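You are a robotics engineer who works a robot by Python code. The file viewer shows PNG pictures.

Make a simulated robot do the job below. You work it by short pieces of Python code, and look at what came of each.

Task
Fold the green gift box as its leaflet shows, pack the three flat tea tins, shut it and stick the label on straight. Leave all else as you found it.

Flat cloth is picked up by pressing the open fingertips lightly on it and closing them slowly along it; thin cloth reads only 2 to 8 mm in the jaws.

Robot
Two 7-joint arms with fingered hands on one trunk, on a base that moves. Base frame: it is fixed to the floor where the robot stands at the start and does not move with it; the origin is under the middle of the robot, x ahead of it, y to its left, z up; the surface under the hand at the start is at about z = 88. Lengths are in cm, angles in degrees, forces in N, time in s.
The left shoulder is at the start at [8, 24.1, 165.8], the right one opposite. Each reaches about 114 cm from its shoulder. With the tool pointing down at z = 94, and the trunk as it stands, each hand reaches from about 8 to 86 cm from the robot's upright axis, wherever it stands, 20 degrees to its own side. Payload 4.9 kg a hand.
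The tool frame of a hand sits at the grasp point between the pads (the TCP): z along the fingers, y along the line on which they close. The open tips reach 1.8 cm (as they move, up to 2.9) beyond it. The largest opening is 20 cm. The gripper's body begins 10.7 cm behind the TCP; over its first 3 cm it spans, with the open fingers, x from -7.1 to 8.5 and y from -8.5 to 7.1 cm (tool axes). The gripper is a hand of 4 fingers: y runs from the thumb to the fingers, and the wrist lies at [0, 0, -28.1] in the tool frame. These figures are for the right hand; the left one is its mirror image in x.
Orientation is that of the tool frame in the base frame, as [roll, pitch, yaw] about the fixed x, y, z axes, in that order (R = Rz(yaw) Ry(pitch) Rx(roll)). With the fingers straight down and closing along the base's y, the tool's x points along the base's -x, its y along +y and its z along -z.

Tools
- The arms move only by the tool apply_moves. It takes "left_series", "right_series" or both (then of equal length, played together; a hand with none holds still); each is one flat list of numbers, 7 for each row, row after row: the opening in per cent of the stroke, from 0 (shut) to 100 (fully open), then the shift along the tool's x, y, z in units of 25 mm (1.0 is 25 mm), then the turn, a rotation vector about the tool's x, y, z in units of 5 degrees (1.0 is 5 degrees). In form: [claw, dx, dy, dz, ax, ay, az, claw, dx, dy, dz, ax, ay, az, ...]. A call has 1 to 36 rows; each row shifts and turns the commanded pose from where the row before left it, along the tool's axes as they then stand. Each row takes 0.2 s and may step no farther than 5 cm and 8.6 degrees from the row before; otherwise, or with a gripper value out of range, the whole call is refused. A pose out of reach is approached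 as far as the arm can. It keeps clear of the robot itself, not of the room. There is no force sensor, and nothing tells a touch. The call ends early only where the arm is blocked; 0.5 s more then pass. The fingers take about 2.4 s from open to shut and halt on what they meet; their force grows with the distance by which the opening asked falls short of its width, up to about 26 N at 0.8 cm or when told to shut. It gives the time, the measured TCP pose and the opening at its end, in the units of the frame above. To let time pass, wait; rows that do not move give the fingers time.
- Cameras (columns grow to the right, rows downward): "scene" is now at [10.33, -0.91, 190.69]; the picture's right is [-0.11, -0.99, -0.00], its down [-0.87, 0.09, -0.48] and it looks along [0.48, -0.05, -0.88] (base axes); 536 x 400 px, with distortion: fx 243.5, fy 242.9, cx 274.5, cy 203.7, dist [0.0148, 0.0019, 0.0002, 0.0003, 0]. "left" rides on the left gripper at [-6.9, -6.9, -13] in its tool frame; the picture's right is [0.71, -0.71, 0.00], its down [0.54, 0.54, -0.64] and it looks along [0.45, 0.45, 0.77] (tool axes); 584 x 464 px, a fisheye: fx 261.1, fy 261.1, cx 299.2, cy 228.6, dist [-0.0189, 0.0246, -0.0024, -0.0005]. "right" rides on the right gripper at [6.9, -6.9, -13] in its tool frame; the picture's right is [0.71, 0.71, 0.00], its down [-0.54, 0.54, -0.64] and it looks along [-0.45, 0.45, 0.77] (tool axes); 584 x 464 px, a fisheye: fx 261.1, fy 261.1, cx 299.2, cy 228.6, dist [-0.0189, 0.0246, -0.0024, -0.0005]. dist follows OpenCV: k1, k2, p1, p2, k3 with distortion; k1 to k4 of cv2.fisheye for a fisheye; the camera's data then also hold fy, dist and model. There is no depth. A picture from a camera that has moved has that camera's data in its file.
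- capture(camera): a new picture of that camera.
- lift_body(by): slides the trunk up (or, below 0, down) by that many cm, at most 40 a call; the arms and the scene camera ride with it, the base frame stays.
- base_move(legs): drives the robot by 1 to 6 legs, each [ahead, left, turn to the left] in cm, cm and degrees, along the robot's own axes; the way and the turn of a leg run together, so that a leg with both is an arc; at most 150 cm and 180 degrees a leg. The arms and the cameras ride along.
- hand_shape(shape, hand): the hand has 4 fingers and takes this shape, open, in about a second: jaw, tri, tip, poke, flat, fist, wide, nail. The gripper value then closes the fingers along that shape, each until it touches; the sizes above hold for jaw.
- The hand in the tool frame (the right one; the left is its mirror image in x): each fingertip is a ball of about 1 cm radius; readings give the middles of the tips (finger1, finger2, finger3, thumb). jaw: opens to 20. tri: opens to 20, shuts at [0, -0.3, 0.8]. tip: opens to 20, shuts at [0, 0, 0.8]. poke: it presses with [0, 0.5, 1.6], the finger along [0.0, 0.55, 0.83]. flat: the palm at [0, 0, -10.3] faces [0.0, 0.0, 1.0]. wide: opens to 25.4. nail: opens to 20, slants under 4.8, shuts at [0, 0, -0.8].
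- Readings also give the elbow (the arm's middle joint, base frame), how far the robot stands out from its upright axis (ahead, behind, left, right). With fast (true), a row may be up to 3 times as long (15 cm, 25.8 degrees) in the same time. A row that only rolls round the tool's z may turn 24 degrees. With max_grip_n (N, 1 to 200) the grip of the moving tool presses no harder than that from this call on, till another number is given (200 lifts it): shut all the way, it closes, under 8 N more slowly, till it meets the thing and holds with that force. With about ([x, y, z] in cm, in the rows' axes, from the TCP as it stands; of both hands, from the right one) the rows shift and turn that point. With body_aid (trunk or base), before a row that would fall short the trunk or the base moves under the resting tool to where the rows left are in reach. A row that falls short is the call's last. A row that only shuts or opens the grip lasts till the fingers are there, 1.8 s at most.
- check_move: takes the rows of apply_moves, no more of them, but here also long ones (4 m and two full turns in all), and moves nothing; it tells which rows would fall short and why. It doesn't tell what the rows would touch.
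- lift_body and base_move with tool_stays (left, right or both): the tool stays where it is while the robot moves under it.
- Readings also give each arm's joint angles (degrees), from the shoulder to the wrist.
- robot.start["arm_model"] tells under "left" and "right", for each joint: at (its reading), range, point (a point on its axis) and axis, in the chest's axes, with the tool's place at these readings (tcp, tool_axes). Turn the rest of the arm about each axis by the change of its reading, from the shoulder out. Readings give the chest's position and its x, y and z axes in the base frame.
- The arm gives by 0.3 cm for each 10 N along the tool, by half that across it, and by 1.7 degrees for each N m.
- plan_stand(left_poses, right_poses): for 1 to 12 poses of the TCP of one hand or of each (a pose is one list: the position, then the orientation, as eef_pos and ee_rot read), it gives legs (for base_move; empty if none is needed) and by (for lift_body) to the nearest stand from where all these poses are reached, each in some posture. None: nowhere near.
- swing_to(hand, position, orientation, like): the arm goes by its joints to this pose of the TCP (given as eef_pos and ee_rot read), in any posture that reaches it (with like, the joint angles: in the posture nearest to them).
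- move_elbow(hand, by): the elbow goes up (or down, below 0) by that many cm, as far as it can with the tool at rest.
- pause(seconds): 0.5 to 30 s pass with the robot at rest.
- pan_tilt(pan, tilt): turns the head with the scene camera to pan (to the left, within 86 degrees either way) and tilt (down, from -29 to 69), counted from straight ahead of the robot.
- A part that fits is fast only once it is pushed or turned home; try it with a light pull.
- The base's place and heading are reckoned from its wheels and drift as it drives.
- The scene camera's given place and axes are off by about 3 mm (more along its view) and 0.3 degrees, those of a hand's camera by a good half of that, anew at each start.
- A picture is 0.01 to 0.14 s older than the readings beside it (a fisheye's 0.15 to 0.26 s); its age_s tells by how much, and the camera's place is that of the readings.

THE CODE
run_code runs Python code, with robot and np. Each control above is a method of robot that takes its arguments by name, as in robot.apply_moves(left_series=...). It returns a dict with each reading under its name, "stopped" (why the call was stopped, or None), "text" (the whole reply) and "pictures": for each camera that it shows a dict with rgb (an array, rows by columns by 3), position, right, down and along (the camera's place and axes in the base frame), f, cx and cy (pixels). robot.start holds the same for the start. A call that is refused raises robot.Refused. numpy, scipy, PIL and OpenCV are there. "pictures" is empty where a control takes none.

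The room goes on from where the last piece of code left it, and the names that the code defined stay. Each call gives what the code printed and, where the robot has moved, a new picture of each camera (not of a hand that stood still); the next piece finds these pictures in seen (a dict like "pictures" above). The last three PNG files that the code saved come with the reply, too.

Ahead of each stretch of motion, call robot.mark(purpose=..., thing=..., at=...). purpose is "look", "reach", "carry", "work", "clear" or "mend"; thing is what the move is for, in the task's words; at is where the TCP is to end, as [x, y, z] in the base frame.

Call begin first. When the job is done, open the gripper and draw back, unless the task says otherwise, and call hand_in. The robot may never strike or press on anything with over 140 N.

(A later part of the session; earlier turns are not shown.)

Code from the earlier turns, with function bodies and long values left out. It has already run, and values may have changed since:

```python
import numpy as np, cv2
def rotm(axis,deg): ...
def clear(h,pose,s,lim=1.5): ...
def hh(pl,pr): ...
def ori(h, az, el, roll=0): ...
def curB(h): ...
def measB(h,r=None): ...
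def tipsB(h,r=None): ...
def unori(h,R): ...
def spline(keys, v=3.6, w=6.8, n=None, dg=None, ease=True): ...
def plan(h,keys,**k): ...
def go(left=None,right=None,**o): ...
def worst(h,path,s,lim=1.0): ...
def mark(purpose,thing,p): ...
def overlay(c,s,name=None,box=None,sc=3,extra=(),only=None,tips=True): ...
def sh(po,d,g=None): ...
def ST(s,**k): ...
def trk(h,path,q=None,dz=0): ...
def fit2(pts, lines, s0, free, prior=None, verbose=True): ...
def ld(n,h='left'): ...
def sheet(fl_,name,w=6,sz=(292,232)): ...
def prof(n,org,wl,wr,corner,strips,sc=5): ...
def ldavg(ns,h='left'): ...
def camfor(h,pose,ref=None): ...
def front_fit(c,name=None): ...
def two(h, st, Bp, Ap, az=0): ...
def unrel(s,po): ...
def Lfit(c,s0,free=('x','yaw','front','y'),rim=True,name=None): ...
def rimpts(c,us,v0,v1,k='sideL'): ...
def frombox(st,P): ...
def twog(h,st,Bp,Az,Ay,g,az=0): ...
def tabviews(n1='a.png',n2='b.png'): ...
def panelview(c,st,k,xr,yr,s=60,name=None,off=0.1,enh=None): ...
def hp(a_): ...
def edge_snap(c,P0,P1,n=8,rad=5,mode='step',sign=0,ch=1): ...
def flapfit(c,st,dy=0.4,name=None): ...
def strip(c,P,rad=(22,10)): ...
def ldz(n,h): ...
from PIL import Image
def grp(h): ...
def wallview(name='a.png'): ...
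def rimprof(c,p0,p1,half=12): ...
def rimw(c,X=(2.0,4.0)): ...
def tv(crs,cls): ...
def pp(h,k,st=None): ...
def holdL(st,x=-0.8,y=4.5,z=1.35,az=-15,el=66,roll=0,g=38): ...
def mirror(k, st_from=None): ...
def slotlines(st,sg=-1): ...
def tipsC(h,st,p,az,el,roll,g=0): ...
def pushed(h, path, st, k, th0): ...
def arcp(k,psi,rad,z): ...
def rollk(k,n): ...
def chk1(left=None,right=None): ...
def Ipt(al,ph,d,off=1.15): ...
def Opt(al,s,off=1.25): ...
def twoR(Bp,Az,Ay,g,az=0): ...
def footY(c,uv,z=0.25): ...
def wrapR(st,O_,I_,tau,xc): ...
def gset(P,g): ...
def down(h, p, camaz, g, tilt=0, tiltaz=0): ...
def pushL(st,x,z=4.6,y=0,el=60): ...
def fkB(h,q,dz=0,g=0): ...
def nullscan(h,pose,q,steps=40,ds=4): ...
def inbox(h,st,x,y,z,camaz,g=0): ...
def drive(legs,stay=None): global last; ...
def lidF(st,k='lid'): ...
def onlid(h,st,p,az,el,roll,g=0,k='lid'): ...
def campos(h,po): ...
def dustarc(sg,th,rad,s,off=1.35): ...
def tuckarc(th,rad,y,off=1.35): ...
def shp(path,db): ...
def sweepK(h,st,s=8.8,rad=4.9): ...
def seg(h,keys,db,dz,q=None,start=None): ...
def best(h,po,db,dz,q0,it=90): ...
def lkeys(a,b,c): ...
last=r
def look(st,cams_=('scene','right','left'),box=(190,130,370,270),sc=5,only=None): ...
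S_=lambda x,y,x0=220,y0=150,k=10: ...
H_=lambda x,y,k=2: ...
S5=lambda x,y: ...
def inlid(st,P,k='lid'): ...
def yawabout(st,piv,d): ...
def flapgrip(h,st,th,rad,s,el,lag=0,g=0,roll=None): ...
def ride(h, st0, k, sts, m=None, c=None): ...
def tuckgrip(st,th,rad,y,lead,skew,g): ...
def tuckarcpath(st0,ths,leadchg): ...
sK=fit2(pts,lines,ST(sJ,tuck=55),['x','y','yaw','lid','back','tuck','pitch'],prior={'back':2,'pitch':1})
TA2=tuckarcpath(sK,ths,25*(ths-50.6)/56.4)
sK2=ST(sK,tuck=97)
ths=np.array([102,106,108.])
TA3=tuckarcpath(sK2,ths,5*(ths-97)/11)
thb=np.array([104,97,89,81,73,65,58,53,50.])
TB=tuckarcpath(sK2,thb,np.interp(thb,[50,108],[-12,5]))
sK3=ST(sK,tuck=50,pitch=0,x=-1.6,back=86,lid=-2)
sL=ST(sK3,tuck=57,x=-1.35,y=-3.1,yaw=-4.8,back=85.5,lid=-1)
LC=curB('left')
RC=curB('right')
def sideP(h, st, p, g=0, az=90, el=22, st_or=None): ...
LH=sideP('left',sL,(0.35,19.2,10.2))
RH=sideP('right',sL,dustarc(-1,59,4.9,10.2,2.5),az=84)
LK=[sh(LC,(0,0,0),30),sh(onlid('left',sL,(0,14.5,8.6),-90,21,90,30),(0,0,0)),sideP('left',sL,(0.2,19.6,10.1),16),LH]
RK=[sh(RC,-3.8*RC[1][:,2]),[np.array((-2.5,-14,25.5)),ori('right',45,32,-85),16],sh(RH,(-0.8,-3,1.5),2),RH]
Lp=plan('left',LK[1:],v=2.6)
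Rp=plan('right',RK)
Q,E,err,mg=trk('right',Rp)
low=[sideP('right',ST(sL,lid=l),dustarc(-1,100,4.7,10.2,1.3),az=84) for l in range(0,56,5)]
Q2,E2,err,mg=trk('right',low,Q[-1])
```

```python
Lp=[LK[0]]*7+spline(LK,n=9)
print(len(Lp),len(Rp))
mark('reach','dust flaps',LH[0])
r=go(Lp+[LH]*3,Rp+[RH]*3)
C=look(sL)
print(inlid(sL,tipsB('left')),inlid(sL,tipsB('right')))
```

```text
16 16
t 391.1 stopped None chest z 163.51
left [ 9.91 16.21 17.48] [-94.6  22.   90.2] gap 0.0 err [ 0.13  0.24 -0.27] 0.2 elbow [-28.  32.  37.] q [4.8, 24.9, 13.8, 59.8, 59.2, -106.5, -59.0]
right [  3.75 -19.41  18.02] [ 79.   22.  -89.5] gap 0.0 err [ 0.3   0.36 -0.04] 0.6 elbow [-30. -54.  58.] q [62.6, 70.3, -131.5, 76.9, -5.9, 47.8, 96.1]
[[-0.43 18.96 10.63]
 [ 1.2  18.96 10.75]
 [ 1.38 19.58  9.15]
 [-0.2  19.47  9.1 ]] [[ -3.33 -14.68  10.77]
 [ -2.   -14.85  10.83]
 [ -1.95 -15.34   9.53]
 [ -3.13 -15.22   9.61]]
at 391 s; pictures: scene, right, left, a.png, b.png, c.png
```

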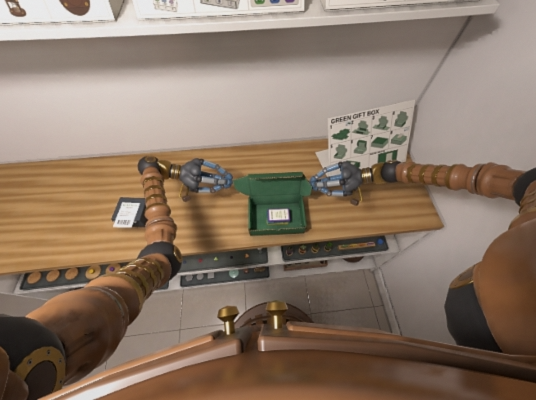

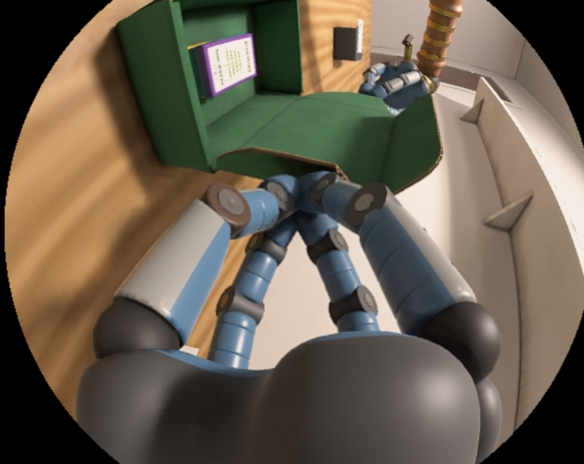

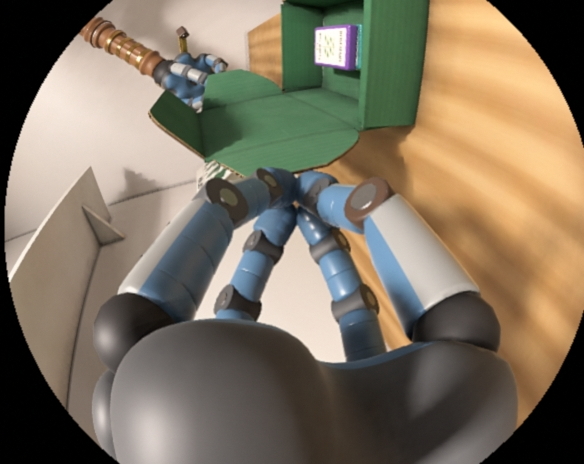

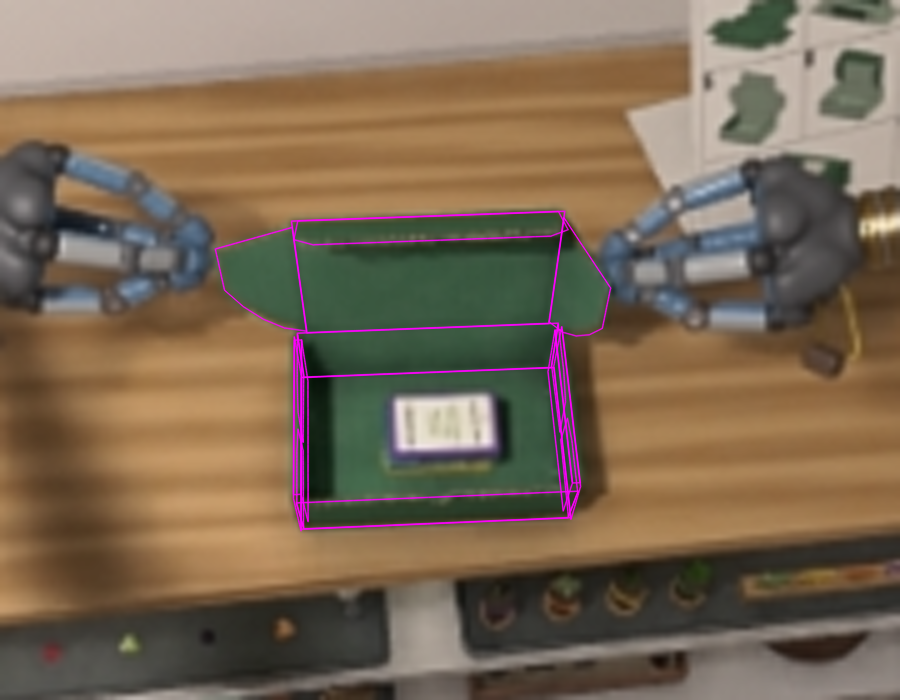

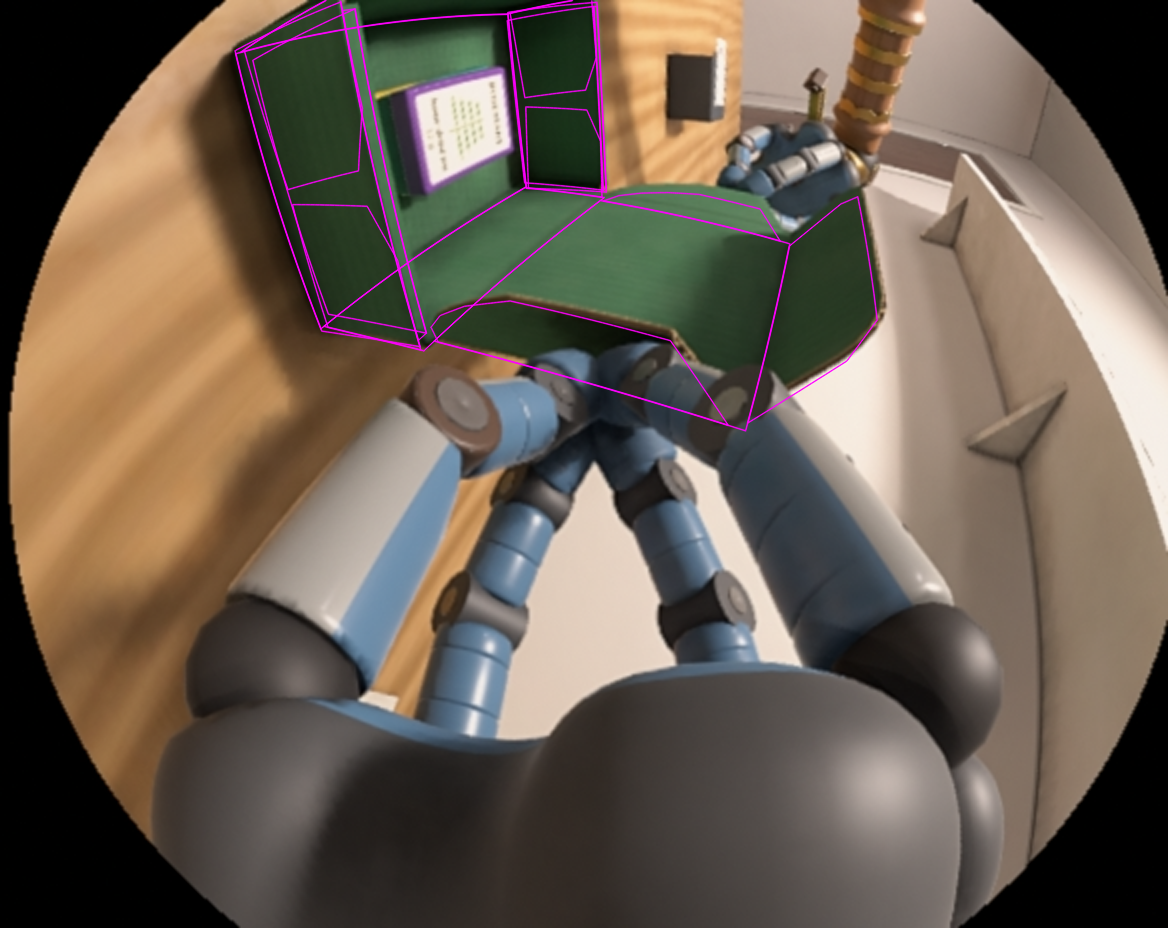

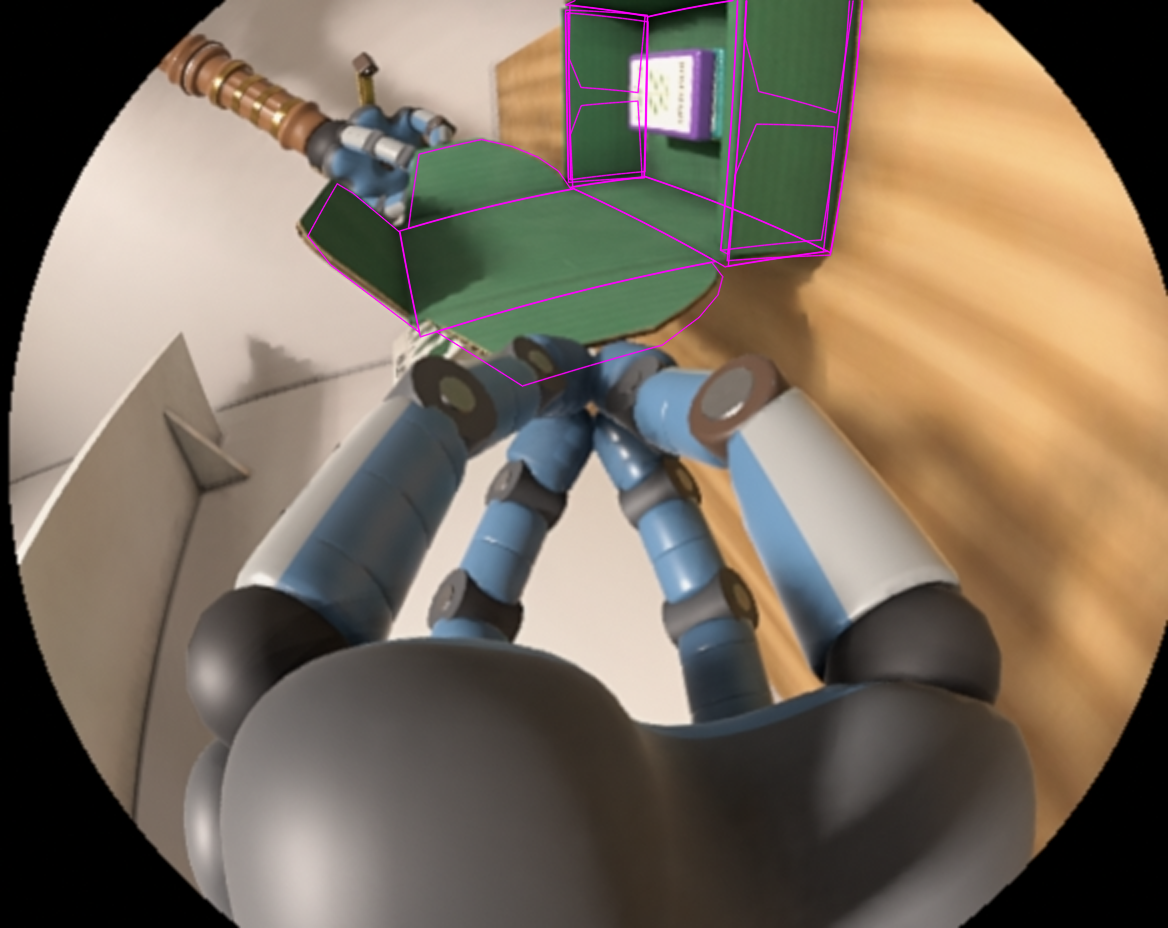

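```python
cs,cr,cl=C['scene'],C['right'],C['left']
pts=[(cr,H_(237,47),'front',(-7.6,-11.65)),(cr,H_(322,327),'back',(7.6,-11.65)),(cr,H_(423,347),'back',(14.85,-11.65)),(cr,H_(513,297),'dustR',(21.4,-17.2)),(cr,H_(675,332),'dustR',(26.8,-17.2)),(cr,H_(790,243),'lid',(29.85,10.8)),(cr,H_(603,199),'lid',(14.85,10.8)),
(cl,H_(417,152),'dustR',(26.8,-17.2)),(cl,H_(482,139),'dustR',(21.4,-17.2)),(cl,H_(570,188),'lid',(14.85,-10.8)),(cl,H_(400,229),'lid',(29.85,-10.8)),(cl,H_(832,252),'back',(7.6,11.65)),(cl,H_(655,331),'dustL',(21.4,17.2)),(cl,H_(412,322),'lid',(29.85,10.8)),(cl,H_(298,227),'tuck',(36.5,8.8)),(cr,H_(884,303),'tuck',(36.5,-8.8))]
lines=[(cl,H_(600,344),'dustL',(21.4,17.2),(26.8,17.2)),(cl,H_(485,352),'dustL',(26.8,17.2),(29.1,10.8)),(cr,H_(700,185),'dustL',(21.4,17.2),(26.8,17.2)),(cl,H_(560,287),'lid',(15,10.8),(29.85,10.8))]
sM=fit2(pts,lines,ST(sL,dustL=8),['x','y','yaw','lid','back','tuck','dustL','dustR'],prior={'back':1.5})
for n,f in zip(('right','left'),'ab'): overlay(C[n],sM,f+'.png',sc=2)
print(inlid(sM,tipsB('left')),inlid(sM,tipsB('right')))
```

```text
{'x': -1.4, 'y': -3.1, 'yaw': -4.4, 'lid': -1.0, 'back': 86.4, 'tuck': 54.9, 'dustL': 2.0, 'dustR': 58.6}
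[0.9, 2.6, 1.0, -0.8, 0.3, 0.3, -3.3, -0.8, -3.6, 0.1, 0.3, -3.1, -1.5, -1.1, 1.0, -0.8, -0.2, -1.1, 1.7, -0.5, -0.9, -1.2, -1.9, -1.8, 3.8, -0.7, 2.7, 2.3, 2.3, 0.2, -1.0, 5.1, 0.8, -1.2, -1.0, 0.4]
[[ 0.08 18.91 10.65]
 [ 1.7  18.89 10.74]
 [ 1.86 19.52  9.14]
 [ 0.28 19.41  9.12]] [[ -3.05 -14.71  10.83]
 [ -1.72 -14.89  10.86]
 [ -1.7  -15.38   9.56]
 [ -2.87 -15.26   9.66]]
at 391 s; pictures: a.png, b.png
```

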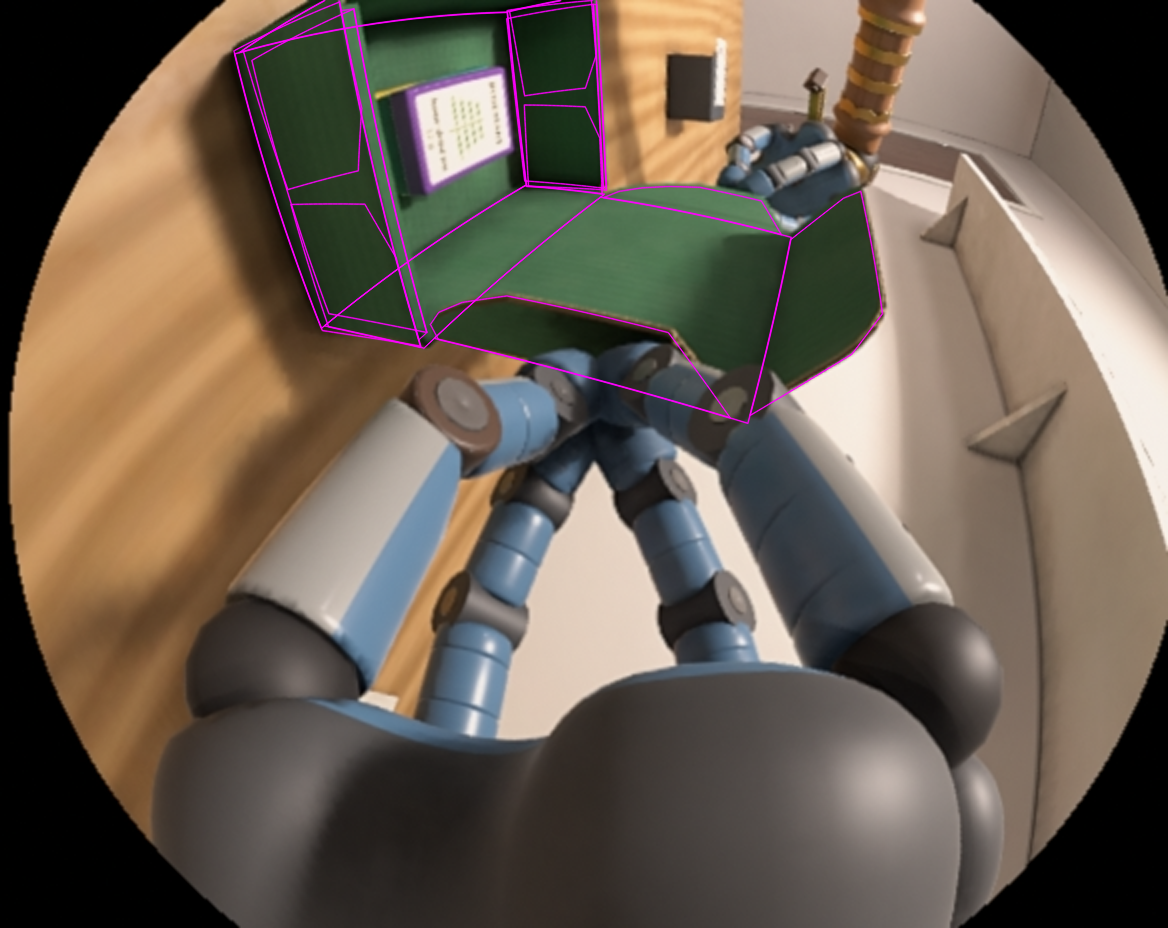

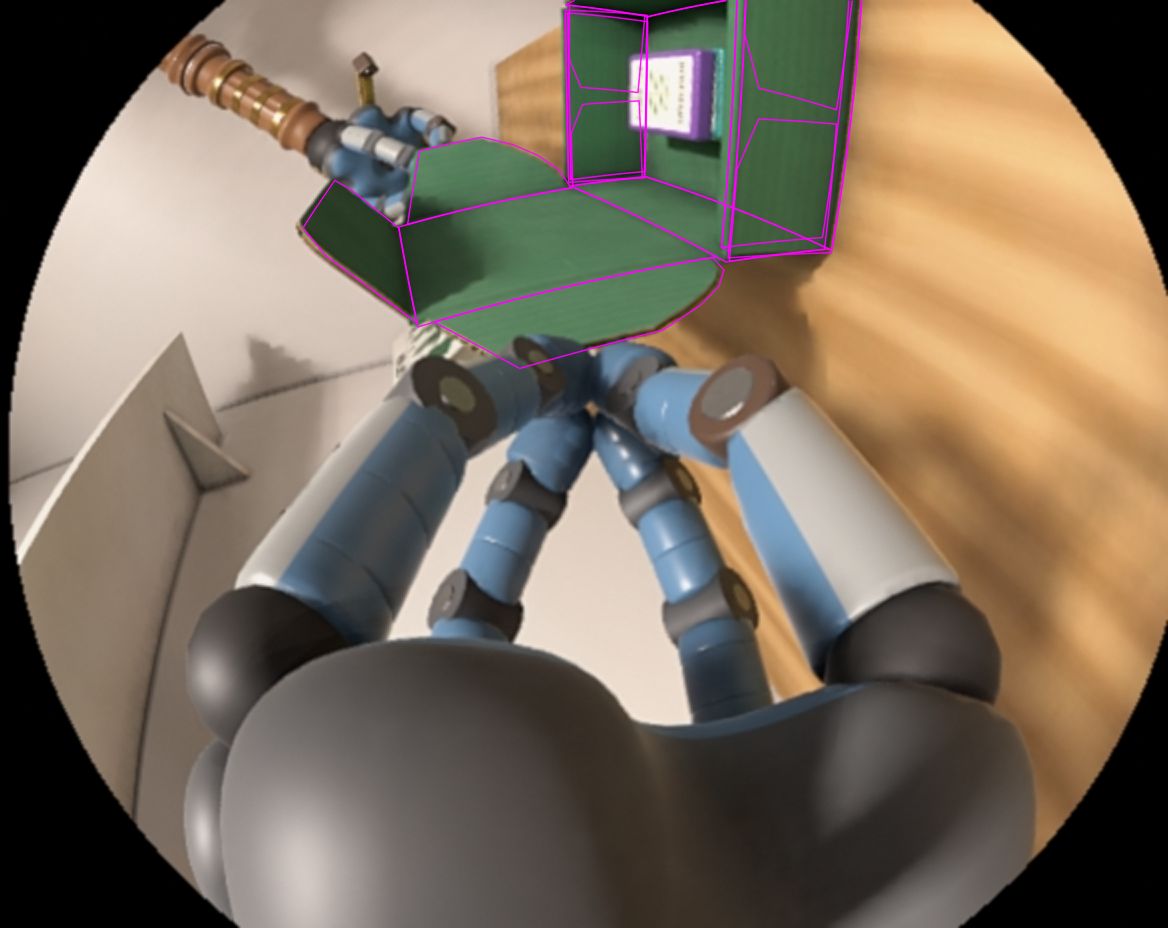

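```python
from scipy.optimize import brentq
def fM(x): return x if x<26 else 26+0.37*(x-26)
def cL_(t): t=np.radians(t); return np.array([-6.4*np.sin(t),10.8+6.4*np.cos(t)])
def radR(t): return 5.55-1.1*np.radians(t-58.6)
def cR_(t): r_=radR(t); t=np.radians(t); return np.array([-r_*np.sin(t),-10.8-r_*np.cos(t)])
def bal(tl,tr):
    a,b=cL_(tl),cR_(tr); u=(b-a)/np.linalg.norm(b-a); cr_=lambda p,q:abs(p[0]*q[1]-p[1]*q[0])
    return fM(tl-2)/cr_(a-[0,10.8],u)-(tr-58.6)/cr_(b-[0,-10.8],u)
def thR(tl): return brentq(lambda tr:bal(tl,tr),58.6,130)
print([(t,round(thR(t))) for t in (2.5,4,6,9,14,20,28,40,55,70,85,98)])
def tipR(t): return np.r_[cR_(t)+1.1*np.array([np.cos(np.radians(t)),-np.sin(np.radians(t))]),10.9]
def tipL(t): return np.r_[cL_(t)+[0.1,0.95],10.75]
LC,RC=curB('left'),curB('right'); tl0,tr0=tipsB('left')[0],tipsB('right')[0]
def Lat(st,p): M,o=lidF(st); return sh(LC,o+M@p-tl0)
def Rat(st,p): M,o=lidF(st); return sh(RC,o+M@p-tr0)
tl=[2,2.5,4,6,9,14,20,27,35]
LS_=[Lat(sM,tipL(2)+[0,0.3,0])]+[Lat(sM,tipL(t)) for t in tl]
RS_=[Rat(sM,tipR(54))]+[Rat(sM,tipR(58.6))]+[Rat(sM,tipR(thR(t))) for t in tl[1:]]
print([(p[0]-LC[0]).round(2) for p in LS_]); print([(p[0]-RC[0]).round(2) for p in RS_])
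mark('work','dust flaps',LS_[-1][0])
r=go(LS_,RS_)
C=look(ST(sM,dustL=35,dustR=thR(35)))
print(r['left_fingertips'],r['right_fingertips'])
```

```text
[(2.5, 60), (4, 65), (6, 70), (9, 77), (14, 84), (20, 90), (28, 96), (40, 94), (55, 93), (70, 93), (85, 94), (98, 97)]
[array([-0.23, -0.44,  0.11]), array([-0.25, -0.74,  0.11]), array([-0.31, -0.74,  0.12]), array([-0.47, -0.74,  0.13]), array([-0.7 , -0.74,  0.15]), array([-1.03, -0.76,  0.17]), array([-1.58, -0.83,  0.22]), array([-2.23, -0.97,  0.27]), array([-2.97, -1.23,  0.33]), array([-3.77, -1.63,  0.39])]
[array([-0.88, -0.22,  0.14]), array([-1.1 ,  0.17,  0.16]), array([-1.17,  0.32,  0.17]), array([-1.35,  0.74,  0.19]), array([-1.5 ,  1.22,  0.2 ]), array([-1.62,  1.78,  0.21]), array([-1.68,  2.46,  0.22]), array([-1.66,  2.99,  0.22]), array([-1.61,  3.39,  0.22]), array([-1.62,  3.31,  0.22])]
t 393.6 stopped None chest z 163.72
left [ 5.98 14.57 18.  ] [-94.7  22.2  90.3] gap 0.0 err [-0.04  0.22 -0.13] 0.4 elbow [-32.  31.  34.] q [2.4, 18.3, 14.0, 70.1, 61.7, -106.9, -54.9]
right [  2.03 -16.35  18.36] [ 78.7  22.  -89.7] gap 0.0 err [0.21 0.11 0.08] 0.6 elbow [-30. -55.  58.] q [63.3, 70.4, -132.3, 82.5, -6.1, 42.8, 96.1]
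[[-0.92, 0.17, 0.92], [0.03, 0.99, 0.79], [0.91, 0.18, 0.92], [0.0, -0.86, 0.84]] [[0.99, 0.03, 0.87], [0.0, 0.93, 0.87], [-0.97, -0.06, 0.9], [-0.03, -0.77, 0.82]]
at 394 s; pictures: scene, right, left, a.png, b.png, c.png
```

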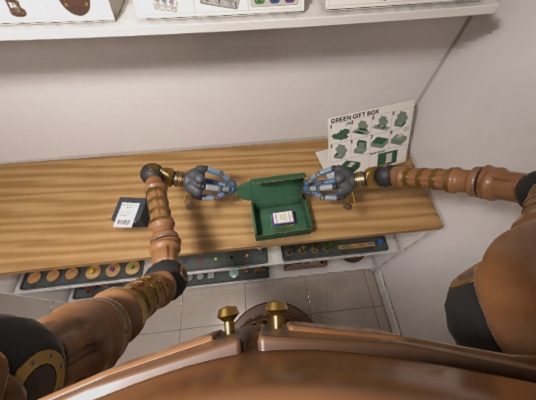

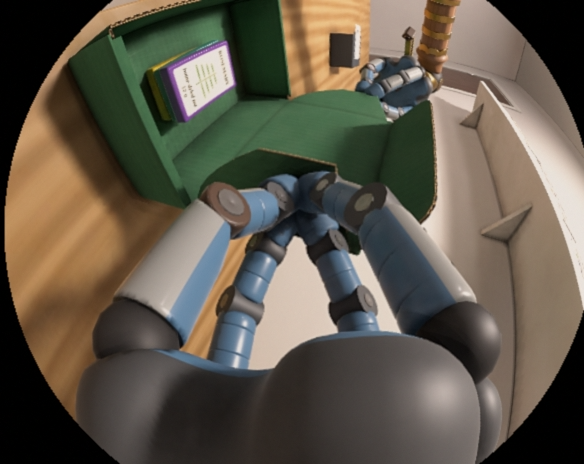

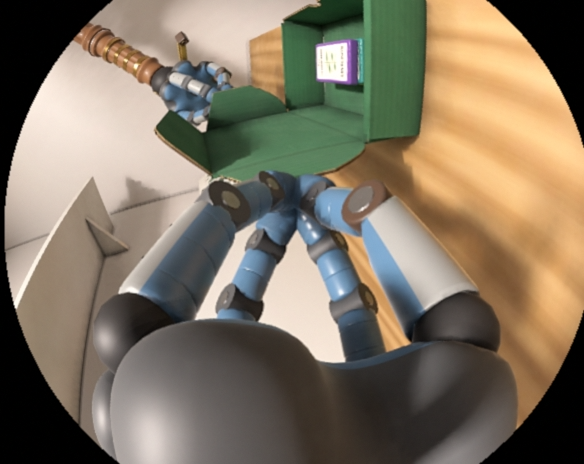

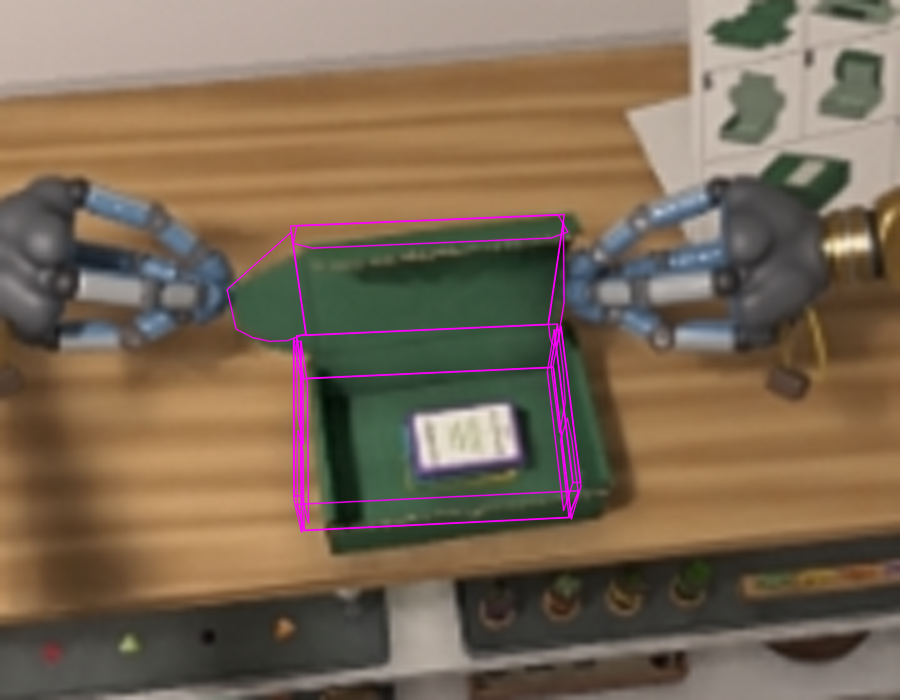

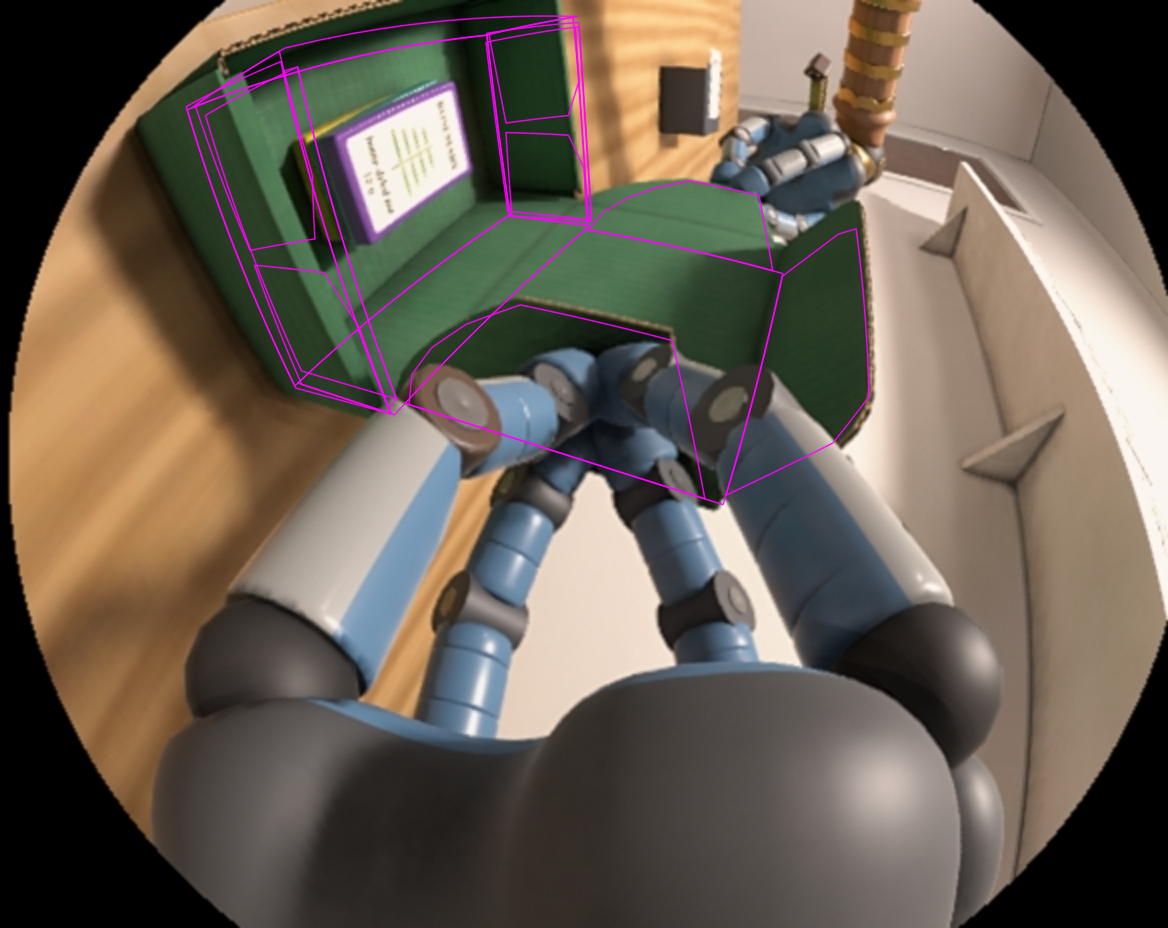

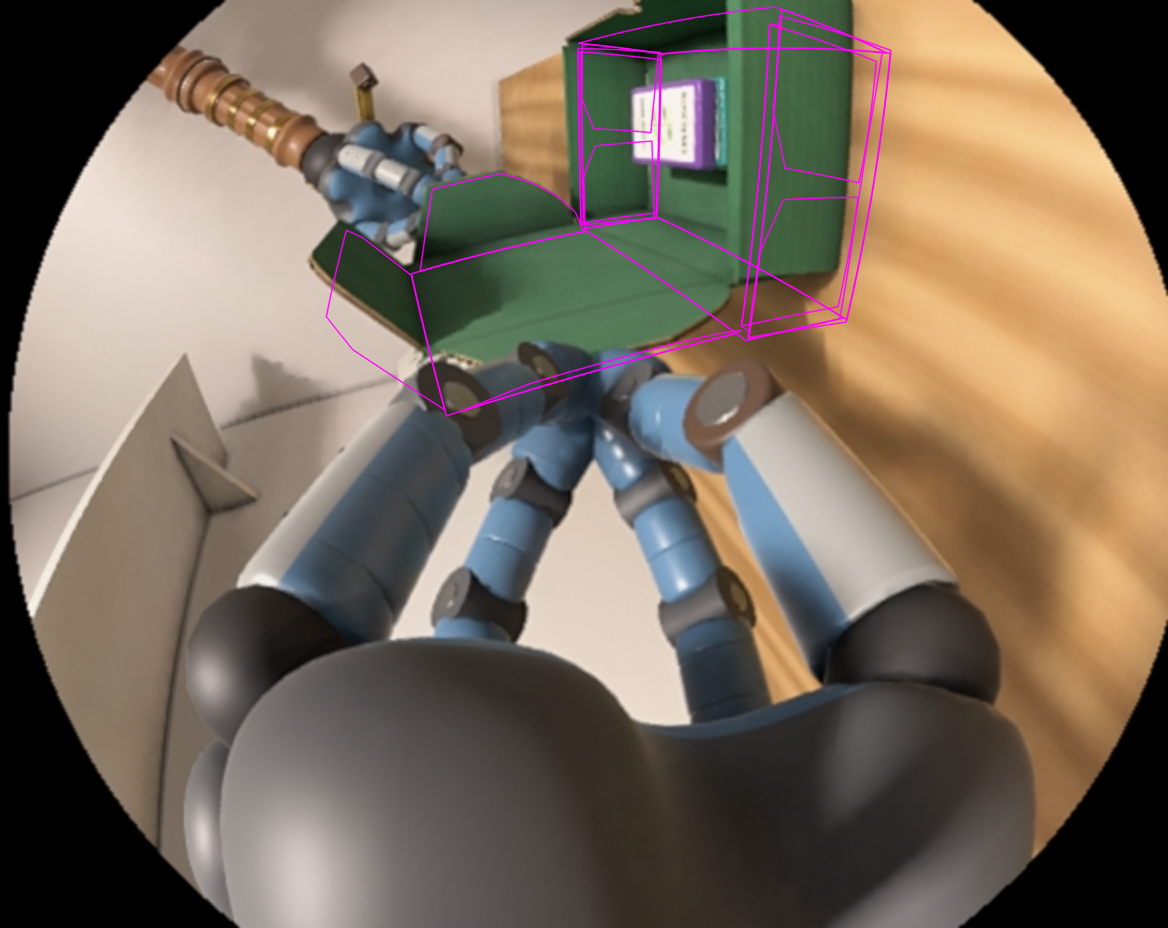

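```python
cs,cr,cl=C['scene'],C['right'],C['left']
pts=[(cs,S5(332,552),'front',(-7.6,11.65)),(cs,S5(603,517),'front',(-7.6,-11.65)),(cr,H_(137,120),'front',(-7.6,-11.65)),(cr,H_(222,52),'front',(-15,-11.65)),(cr,H_(517,297),'dustR',(21.4,-17.2)),(cr,H_(672,332),'dustR',(26.8,-17.2)),(cr,H_(774,245),'lid',(29.85,10.8)),(cr,H_(579,200),'lid',(14.85,10.8)),(cr,H_(717,507),'lid',(29.85,-10.8)),(cr,H_(758,197),'dustL',(26.8,17.2)),
(cl,H_(432,187),'dustR',(26.8,-17.2)),(cl,H_(497,172),'dustR',(21.4,-17.2)),(cl,H_(578,225),'lid',(14.85,-10.8)),(cl,H_(410,268),'lid',(29.85,-10.8)),(cl,H_(838,270),'back',(7.6,11.65)),(cl,H_(310,262),'tuck',(36.5,8.8)),(cl,H_(728,285),'lid',(14.85,10.8)),(cl,H_(672,338),'dustL',(21.4,17.2))]
lines=[(cl,H_(600,353),'dustL',(21.4,17.2),(26.8,17.2)),(cr,H_(700,183),'dustL',(21.4,17.2),(26.8,17.2)),(cl,H_(560,307),'lid',(15,10.8),(29.85,10.8))]
sN=fit2(pts,lines,ST(sM,dustL=15,dustR=100,yaw=1,x=-2.5,y=-4.5),['x','y','yaw','lid','back','tuck','dustL','dustR'],prior={'back':1.5})
for n,f in zip(('right','left'),'ab'): overlay(C[n],sN,f+'.png',sc=2)
print(inlid(sN,tipsB('left')),inlid(sN,tipsB('right')))
Image.fromarray(cl['rgb'][120:240,220:380]).resize((1120,840),Image.BICUBIC).save('c.png')
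```

```text
{'x': -3.1, 'y': -4.8, 'yaw': 0.9, 'lid': -0.5, 'back': 85.9, 'tuck': 52.1, 'dustL': 6.8, 'dustR': 108.0}
[0.4, 0.8, -1.3, 0.5, 1.1, 0.1, -2.0, 1.2, 0.1, -0.1, -0.5, -0.4, 5.9, 0.7, -1.3, 1.9, 0.9, 3.7, -1.2, -2.1, -0.0, -1.2, 2.1, -1.5, 1.9, -1.0, -0.4, -1.6, 0.0, -0.7, 1.4, 0.7, 0.4, -1.8, 4.4, -0.5, 2.7, 1.0, 6.3]
[[-0.28 18.15 11.04]
 [ 0.98 18.18 11.11]
 [ 1.15 18.5   9.97]
 [-0.19 18.75  9.8 ]] [[ -4.53 -10.43  11.06]
 [ -3.23 -10.73  11.09]
 [ -3.25 -11.21   9.78]
 [ -4.4  -10.97   9.88]]
at 394 s; pictures: a.png, b.png, c.png
```

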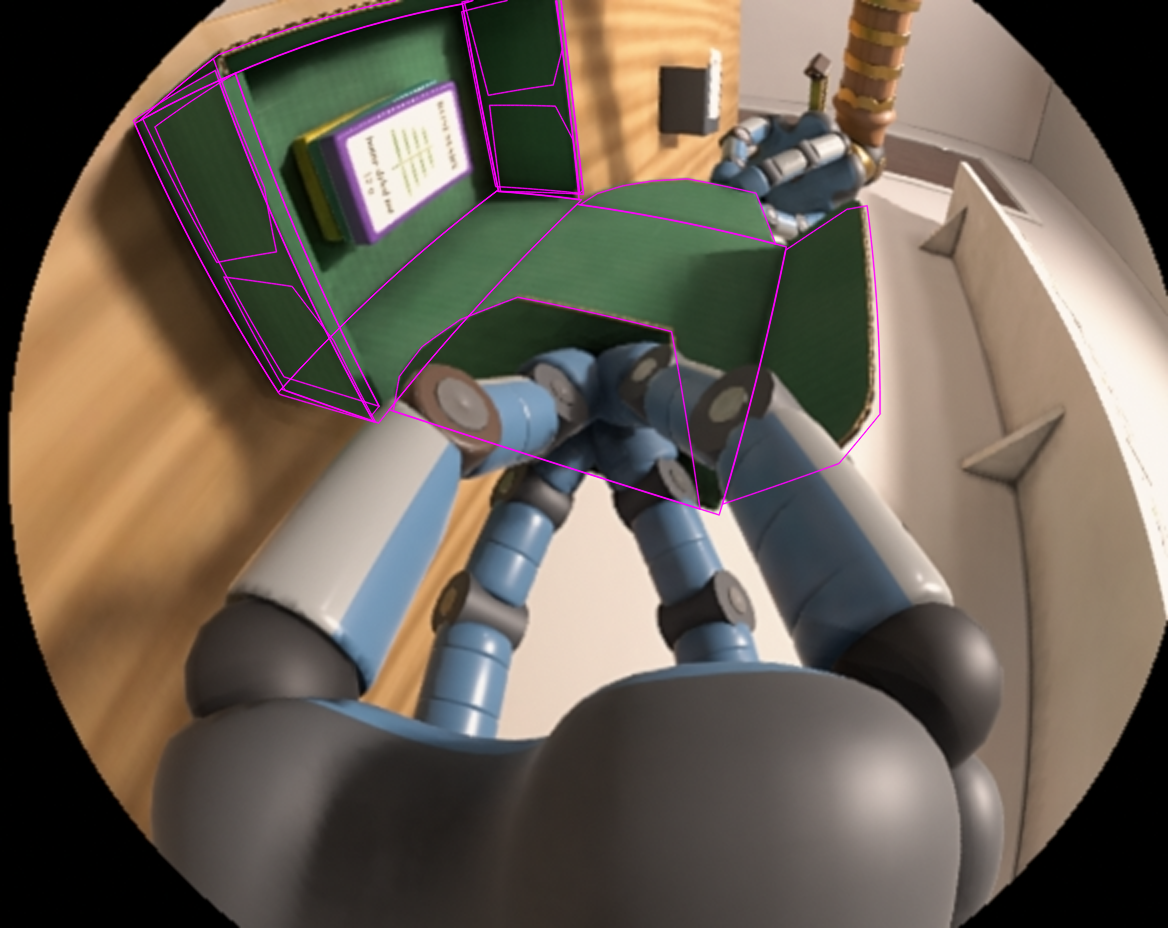

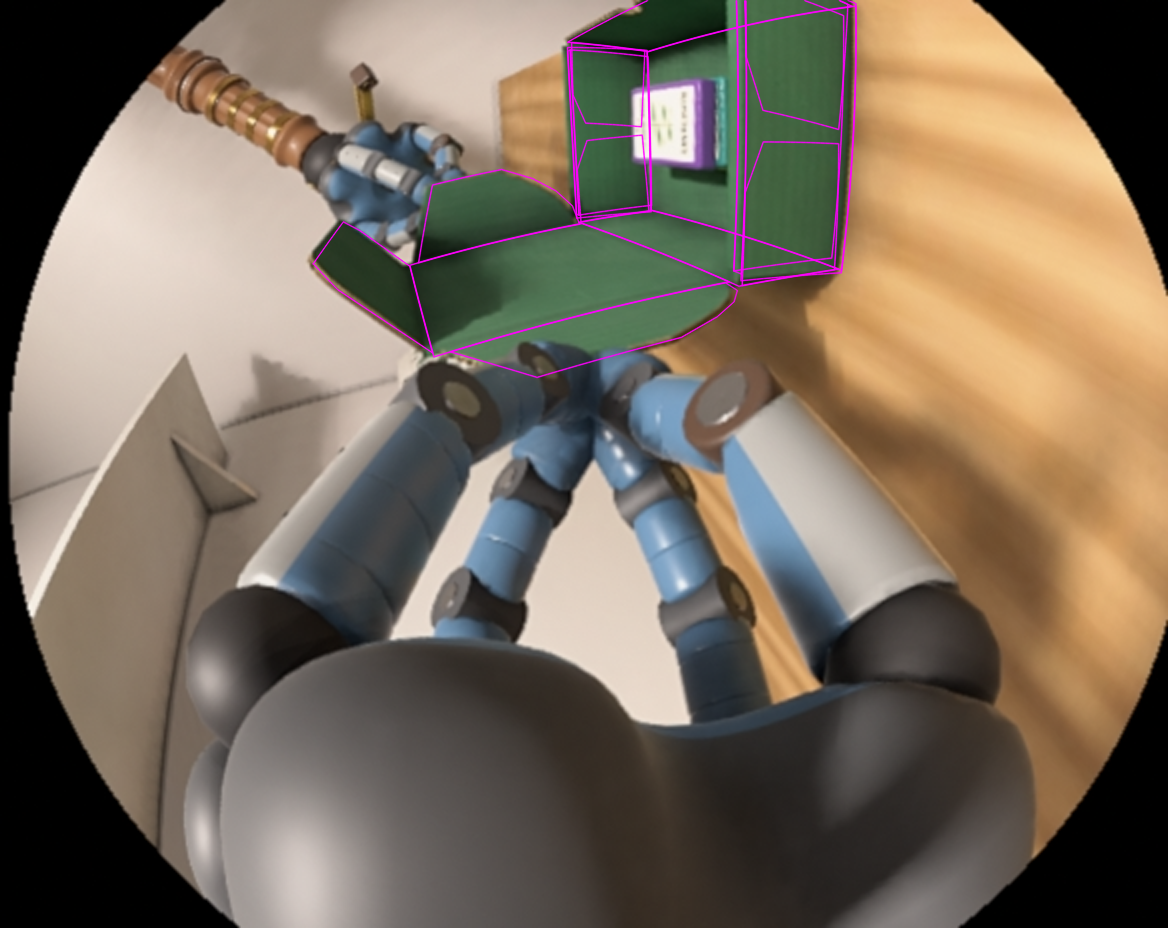

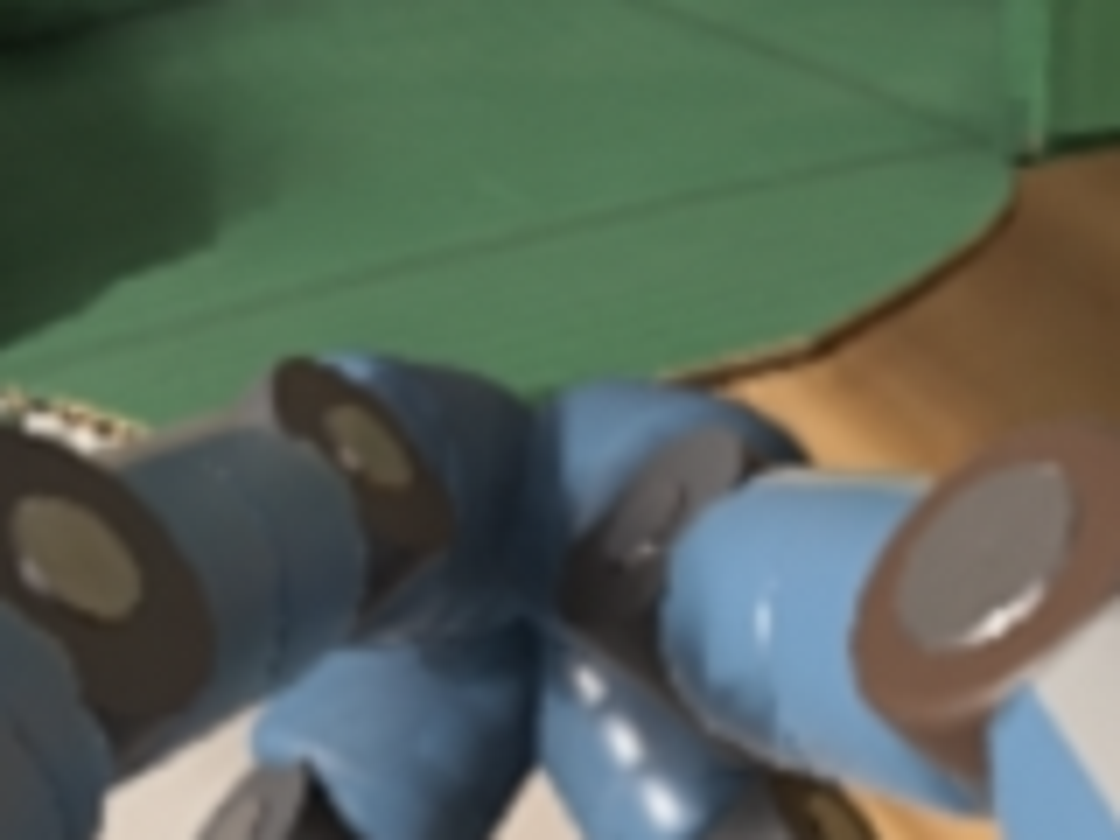

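```python
LC,RC=curB('left'),curB('right'); tl0,tr0=tipsB('left')[0],tipsB('right')[0]
def radR(t): return 4.65+1.1*np.radians(108-t)
Rb=[Rat(sN,tipR(t)) for t in (104,96,87,78,70,64,62)]
print([(p[0]-RC[0]).round(2) for p in Rb])
sN0=ST(sN,dustL=2,dustR=60)
LG=flapgrip('left',sN0,2,4.5,8.2,25,0,24); eL=measB('left',last)[0]-LC[0]; LG=sh(LG,-eL)
K=[sh(LC,(0.1,1.0,-0.6),14),sh(LG,(0,2.4,0.5),26),LG]
Lp=spline([LC]+K,n=9); print([clear('left',p,sN0,1.5) for p in Lp])
arc=[flapgrip('left',sN0,t,4.5,8.2,25,-6+t/14) for t in range(8,113,7)]
Q,E,err,mg=trk('left',Lp+arc); print(Q[::3].round(0),abs(np.diff(Q,axis=0)).max(0).round(0),err,mg,chk1(Lp+arc))
print(worst('left',arc,lambda i:ST(sN0,dustL=8+7*i),3),min(hh(p,Rb[-1]) for p in arc))
```

```text
[array([-0.33, -0.3 , -0.13]), array([-0.44, -0.96, -0.12]), array([-0.44, -1.74, -0.12]), array([-0.32, -2.54, -0.13]), array([-0.11, -3.25, -0.14]), array([ 0.12, -3.77, -0.16]), array([ 0.21, -3.94, -0.17])]
[{'dustL': (0.62, 41)}, {'dustL': (0.92, 41)}, {'dustL': (0.97, 41)}, {'dustL': (1.04, 41)}, {'dustL': (1.22, 41)}, {'dustL': (1.36, 41)}, {'dustL': (1.37, 41)}, {'dustL': (1.35, 41)}, {'dustL': (1.31, 41)}]
[[   2.   18.   14.   70.   62. -107.  -55.]
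 [   3.   18.   14.   69.   61. -106.  -55.]
 [   0.   14.   14.   75.   61. -101.  -46.]
 [  -2.   13.   14.   75.   61.  -98.  -46.]
 [  -7.   -3.   13.   96.   62.  -73.  -28.]
 [ -10.  -14.    6.  107.   49.  -49.   -9.]
 [  -1.  -20.  -13.  112.   13.  -33.   27.]
 [  28.  -26.  -43.  109.  -33.  -30.   63.]
 [  58.  -42.  -61.  100.  -80.  -26.   94.]] [11.  8. 11. 10. 17. 10. 14.] 7.442454599180309e-07 8.099999999999994 every row is in reach
{'dustL': (-0.4, 41, 0), 'lid': (2.78, 41, 14)} 12.7
at 394 s; pictures: scene
```

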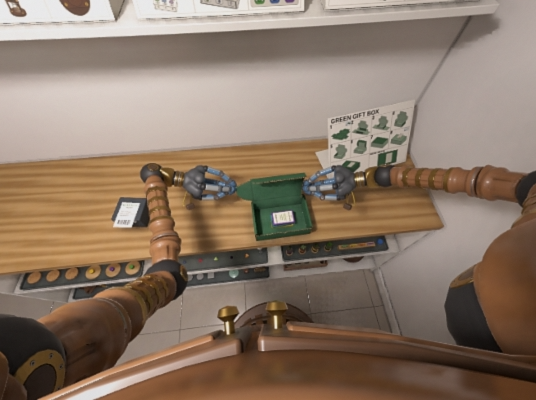

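```python
mark('mend','left dust flap',LG[0])
Lp=[LC]*6+[K[0]]+[sh(K[0],(0,0.3,-0.3),26)]*4+spline([sh(K[0],(0,0.3,-0.3),26),K[1],LG],v=1.5)
r=go(Lp,Rb)
C=look(sN0)
print(inlid(sN0,tipsB('left')),inlid(sN0,tipsB('right')))
```

```text
t 397.8 stopped None chest z 163.72
left [ 5.38 11.23 15.7 ] [-89.1  25.1  85.5] gap 4.69 err [ 0.05  0.1  -0.29] 0.5 elbow [-36.  30.  33.] q [-1.6, 12.9, 13.6, 76.2, 61.5, -98.2, -45.9]
right [  2.33 -20.    18.05] [ 78.8  22.  -89.7] gap 0.0 err [ 0.31  0.39 -0.07] 0.5 elbow [-31. -55.  58.] q [64.3, 70.8, -132.5, 78.8, -6.0, 47.4, 95.5]
[[-2.51 14.03 10.19]
 [ 2.3  14.31 10.27]
 [ 2.32 16.27  5.88]
 [-2.51 16.15  5.93]] [[ -4.22 -14.04  10.86]
 [ -2.96 -14.39  10.8 ]
 [ -2.98 -14.87   9.49]
 [ -4.14 -14.63   9.59]]
at 398 s; pictures: scene, right, left, a.png, b.png, c.png
```

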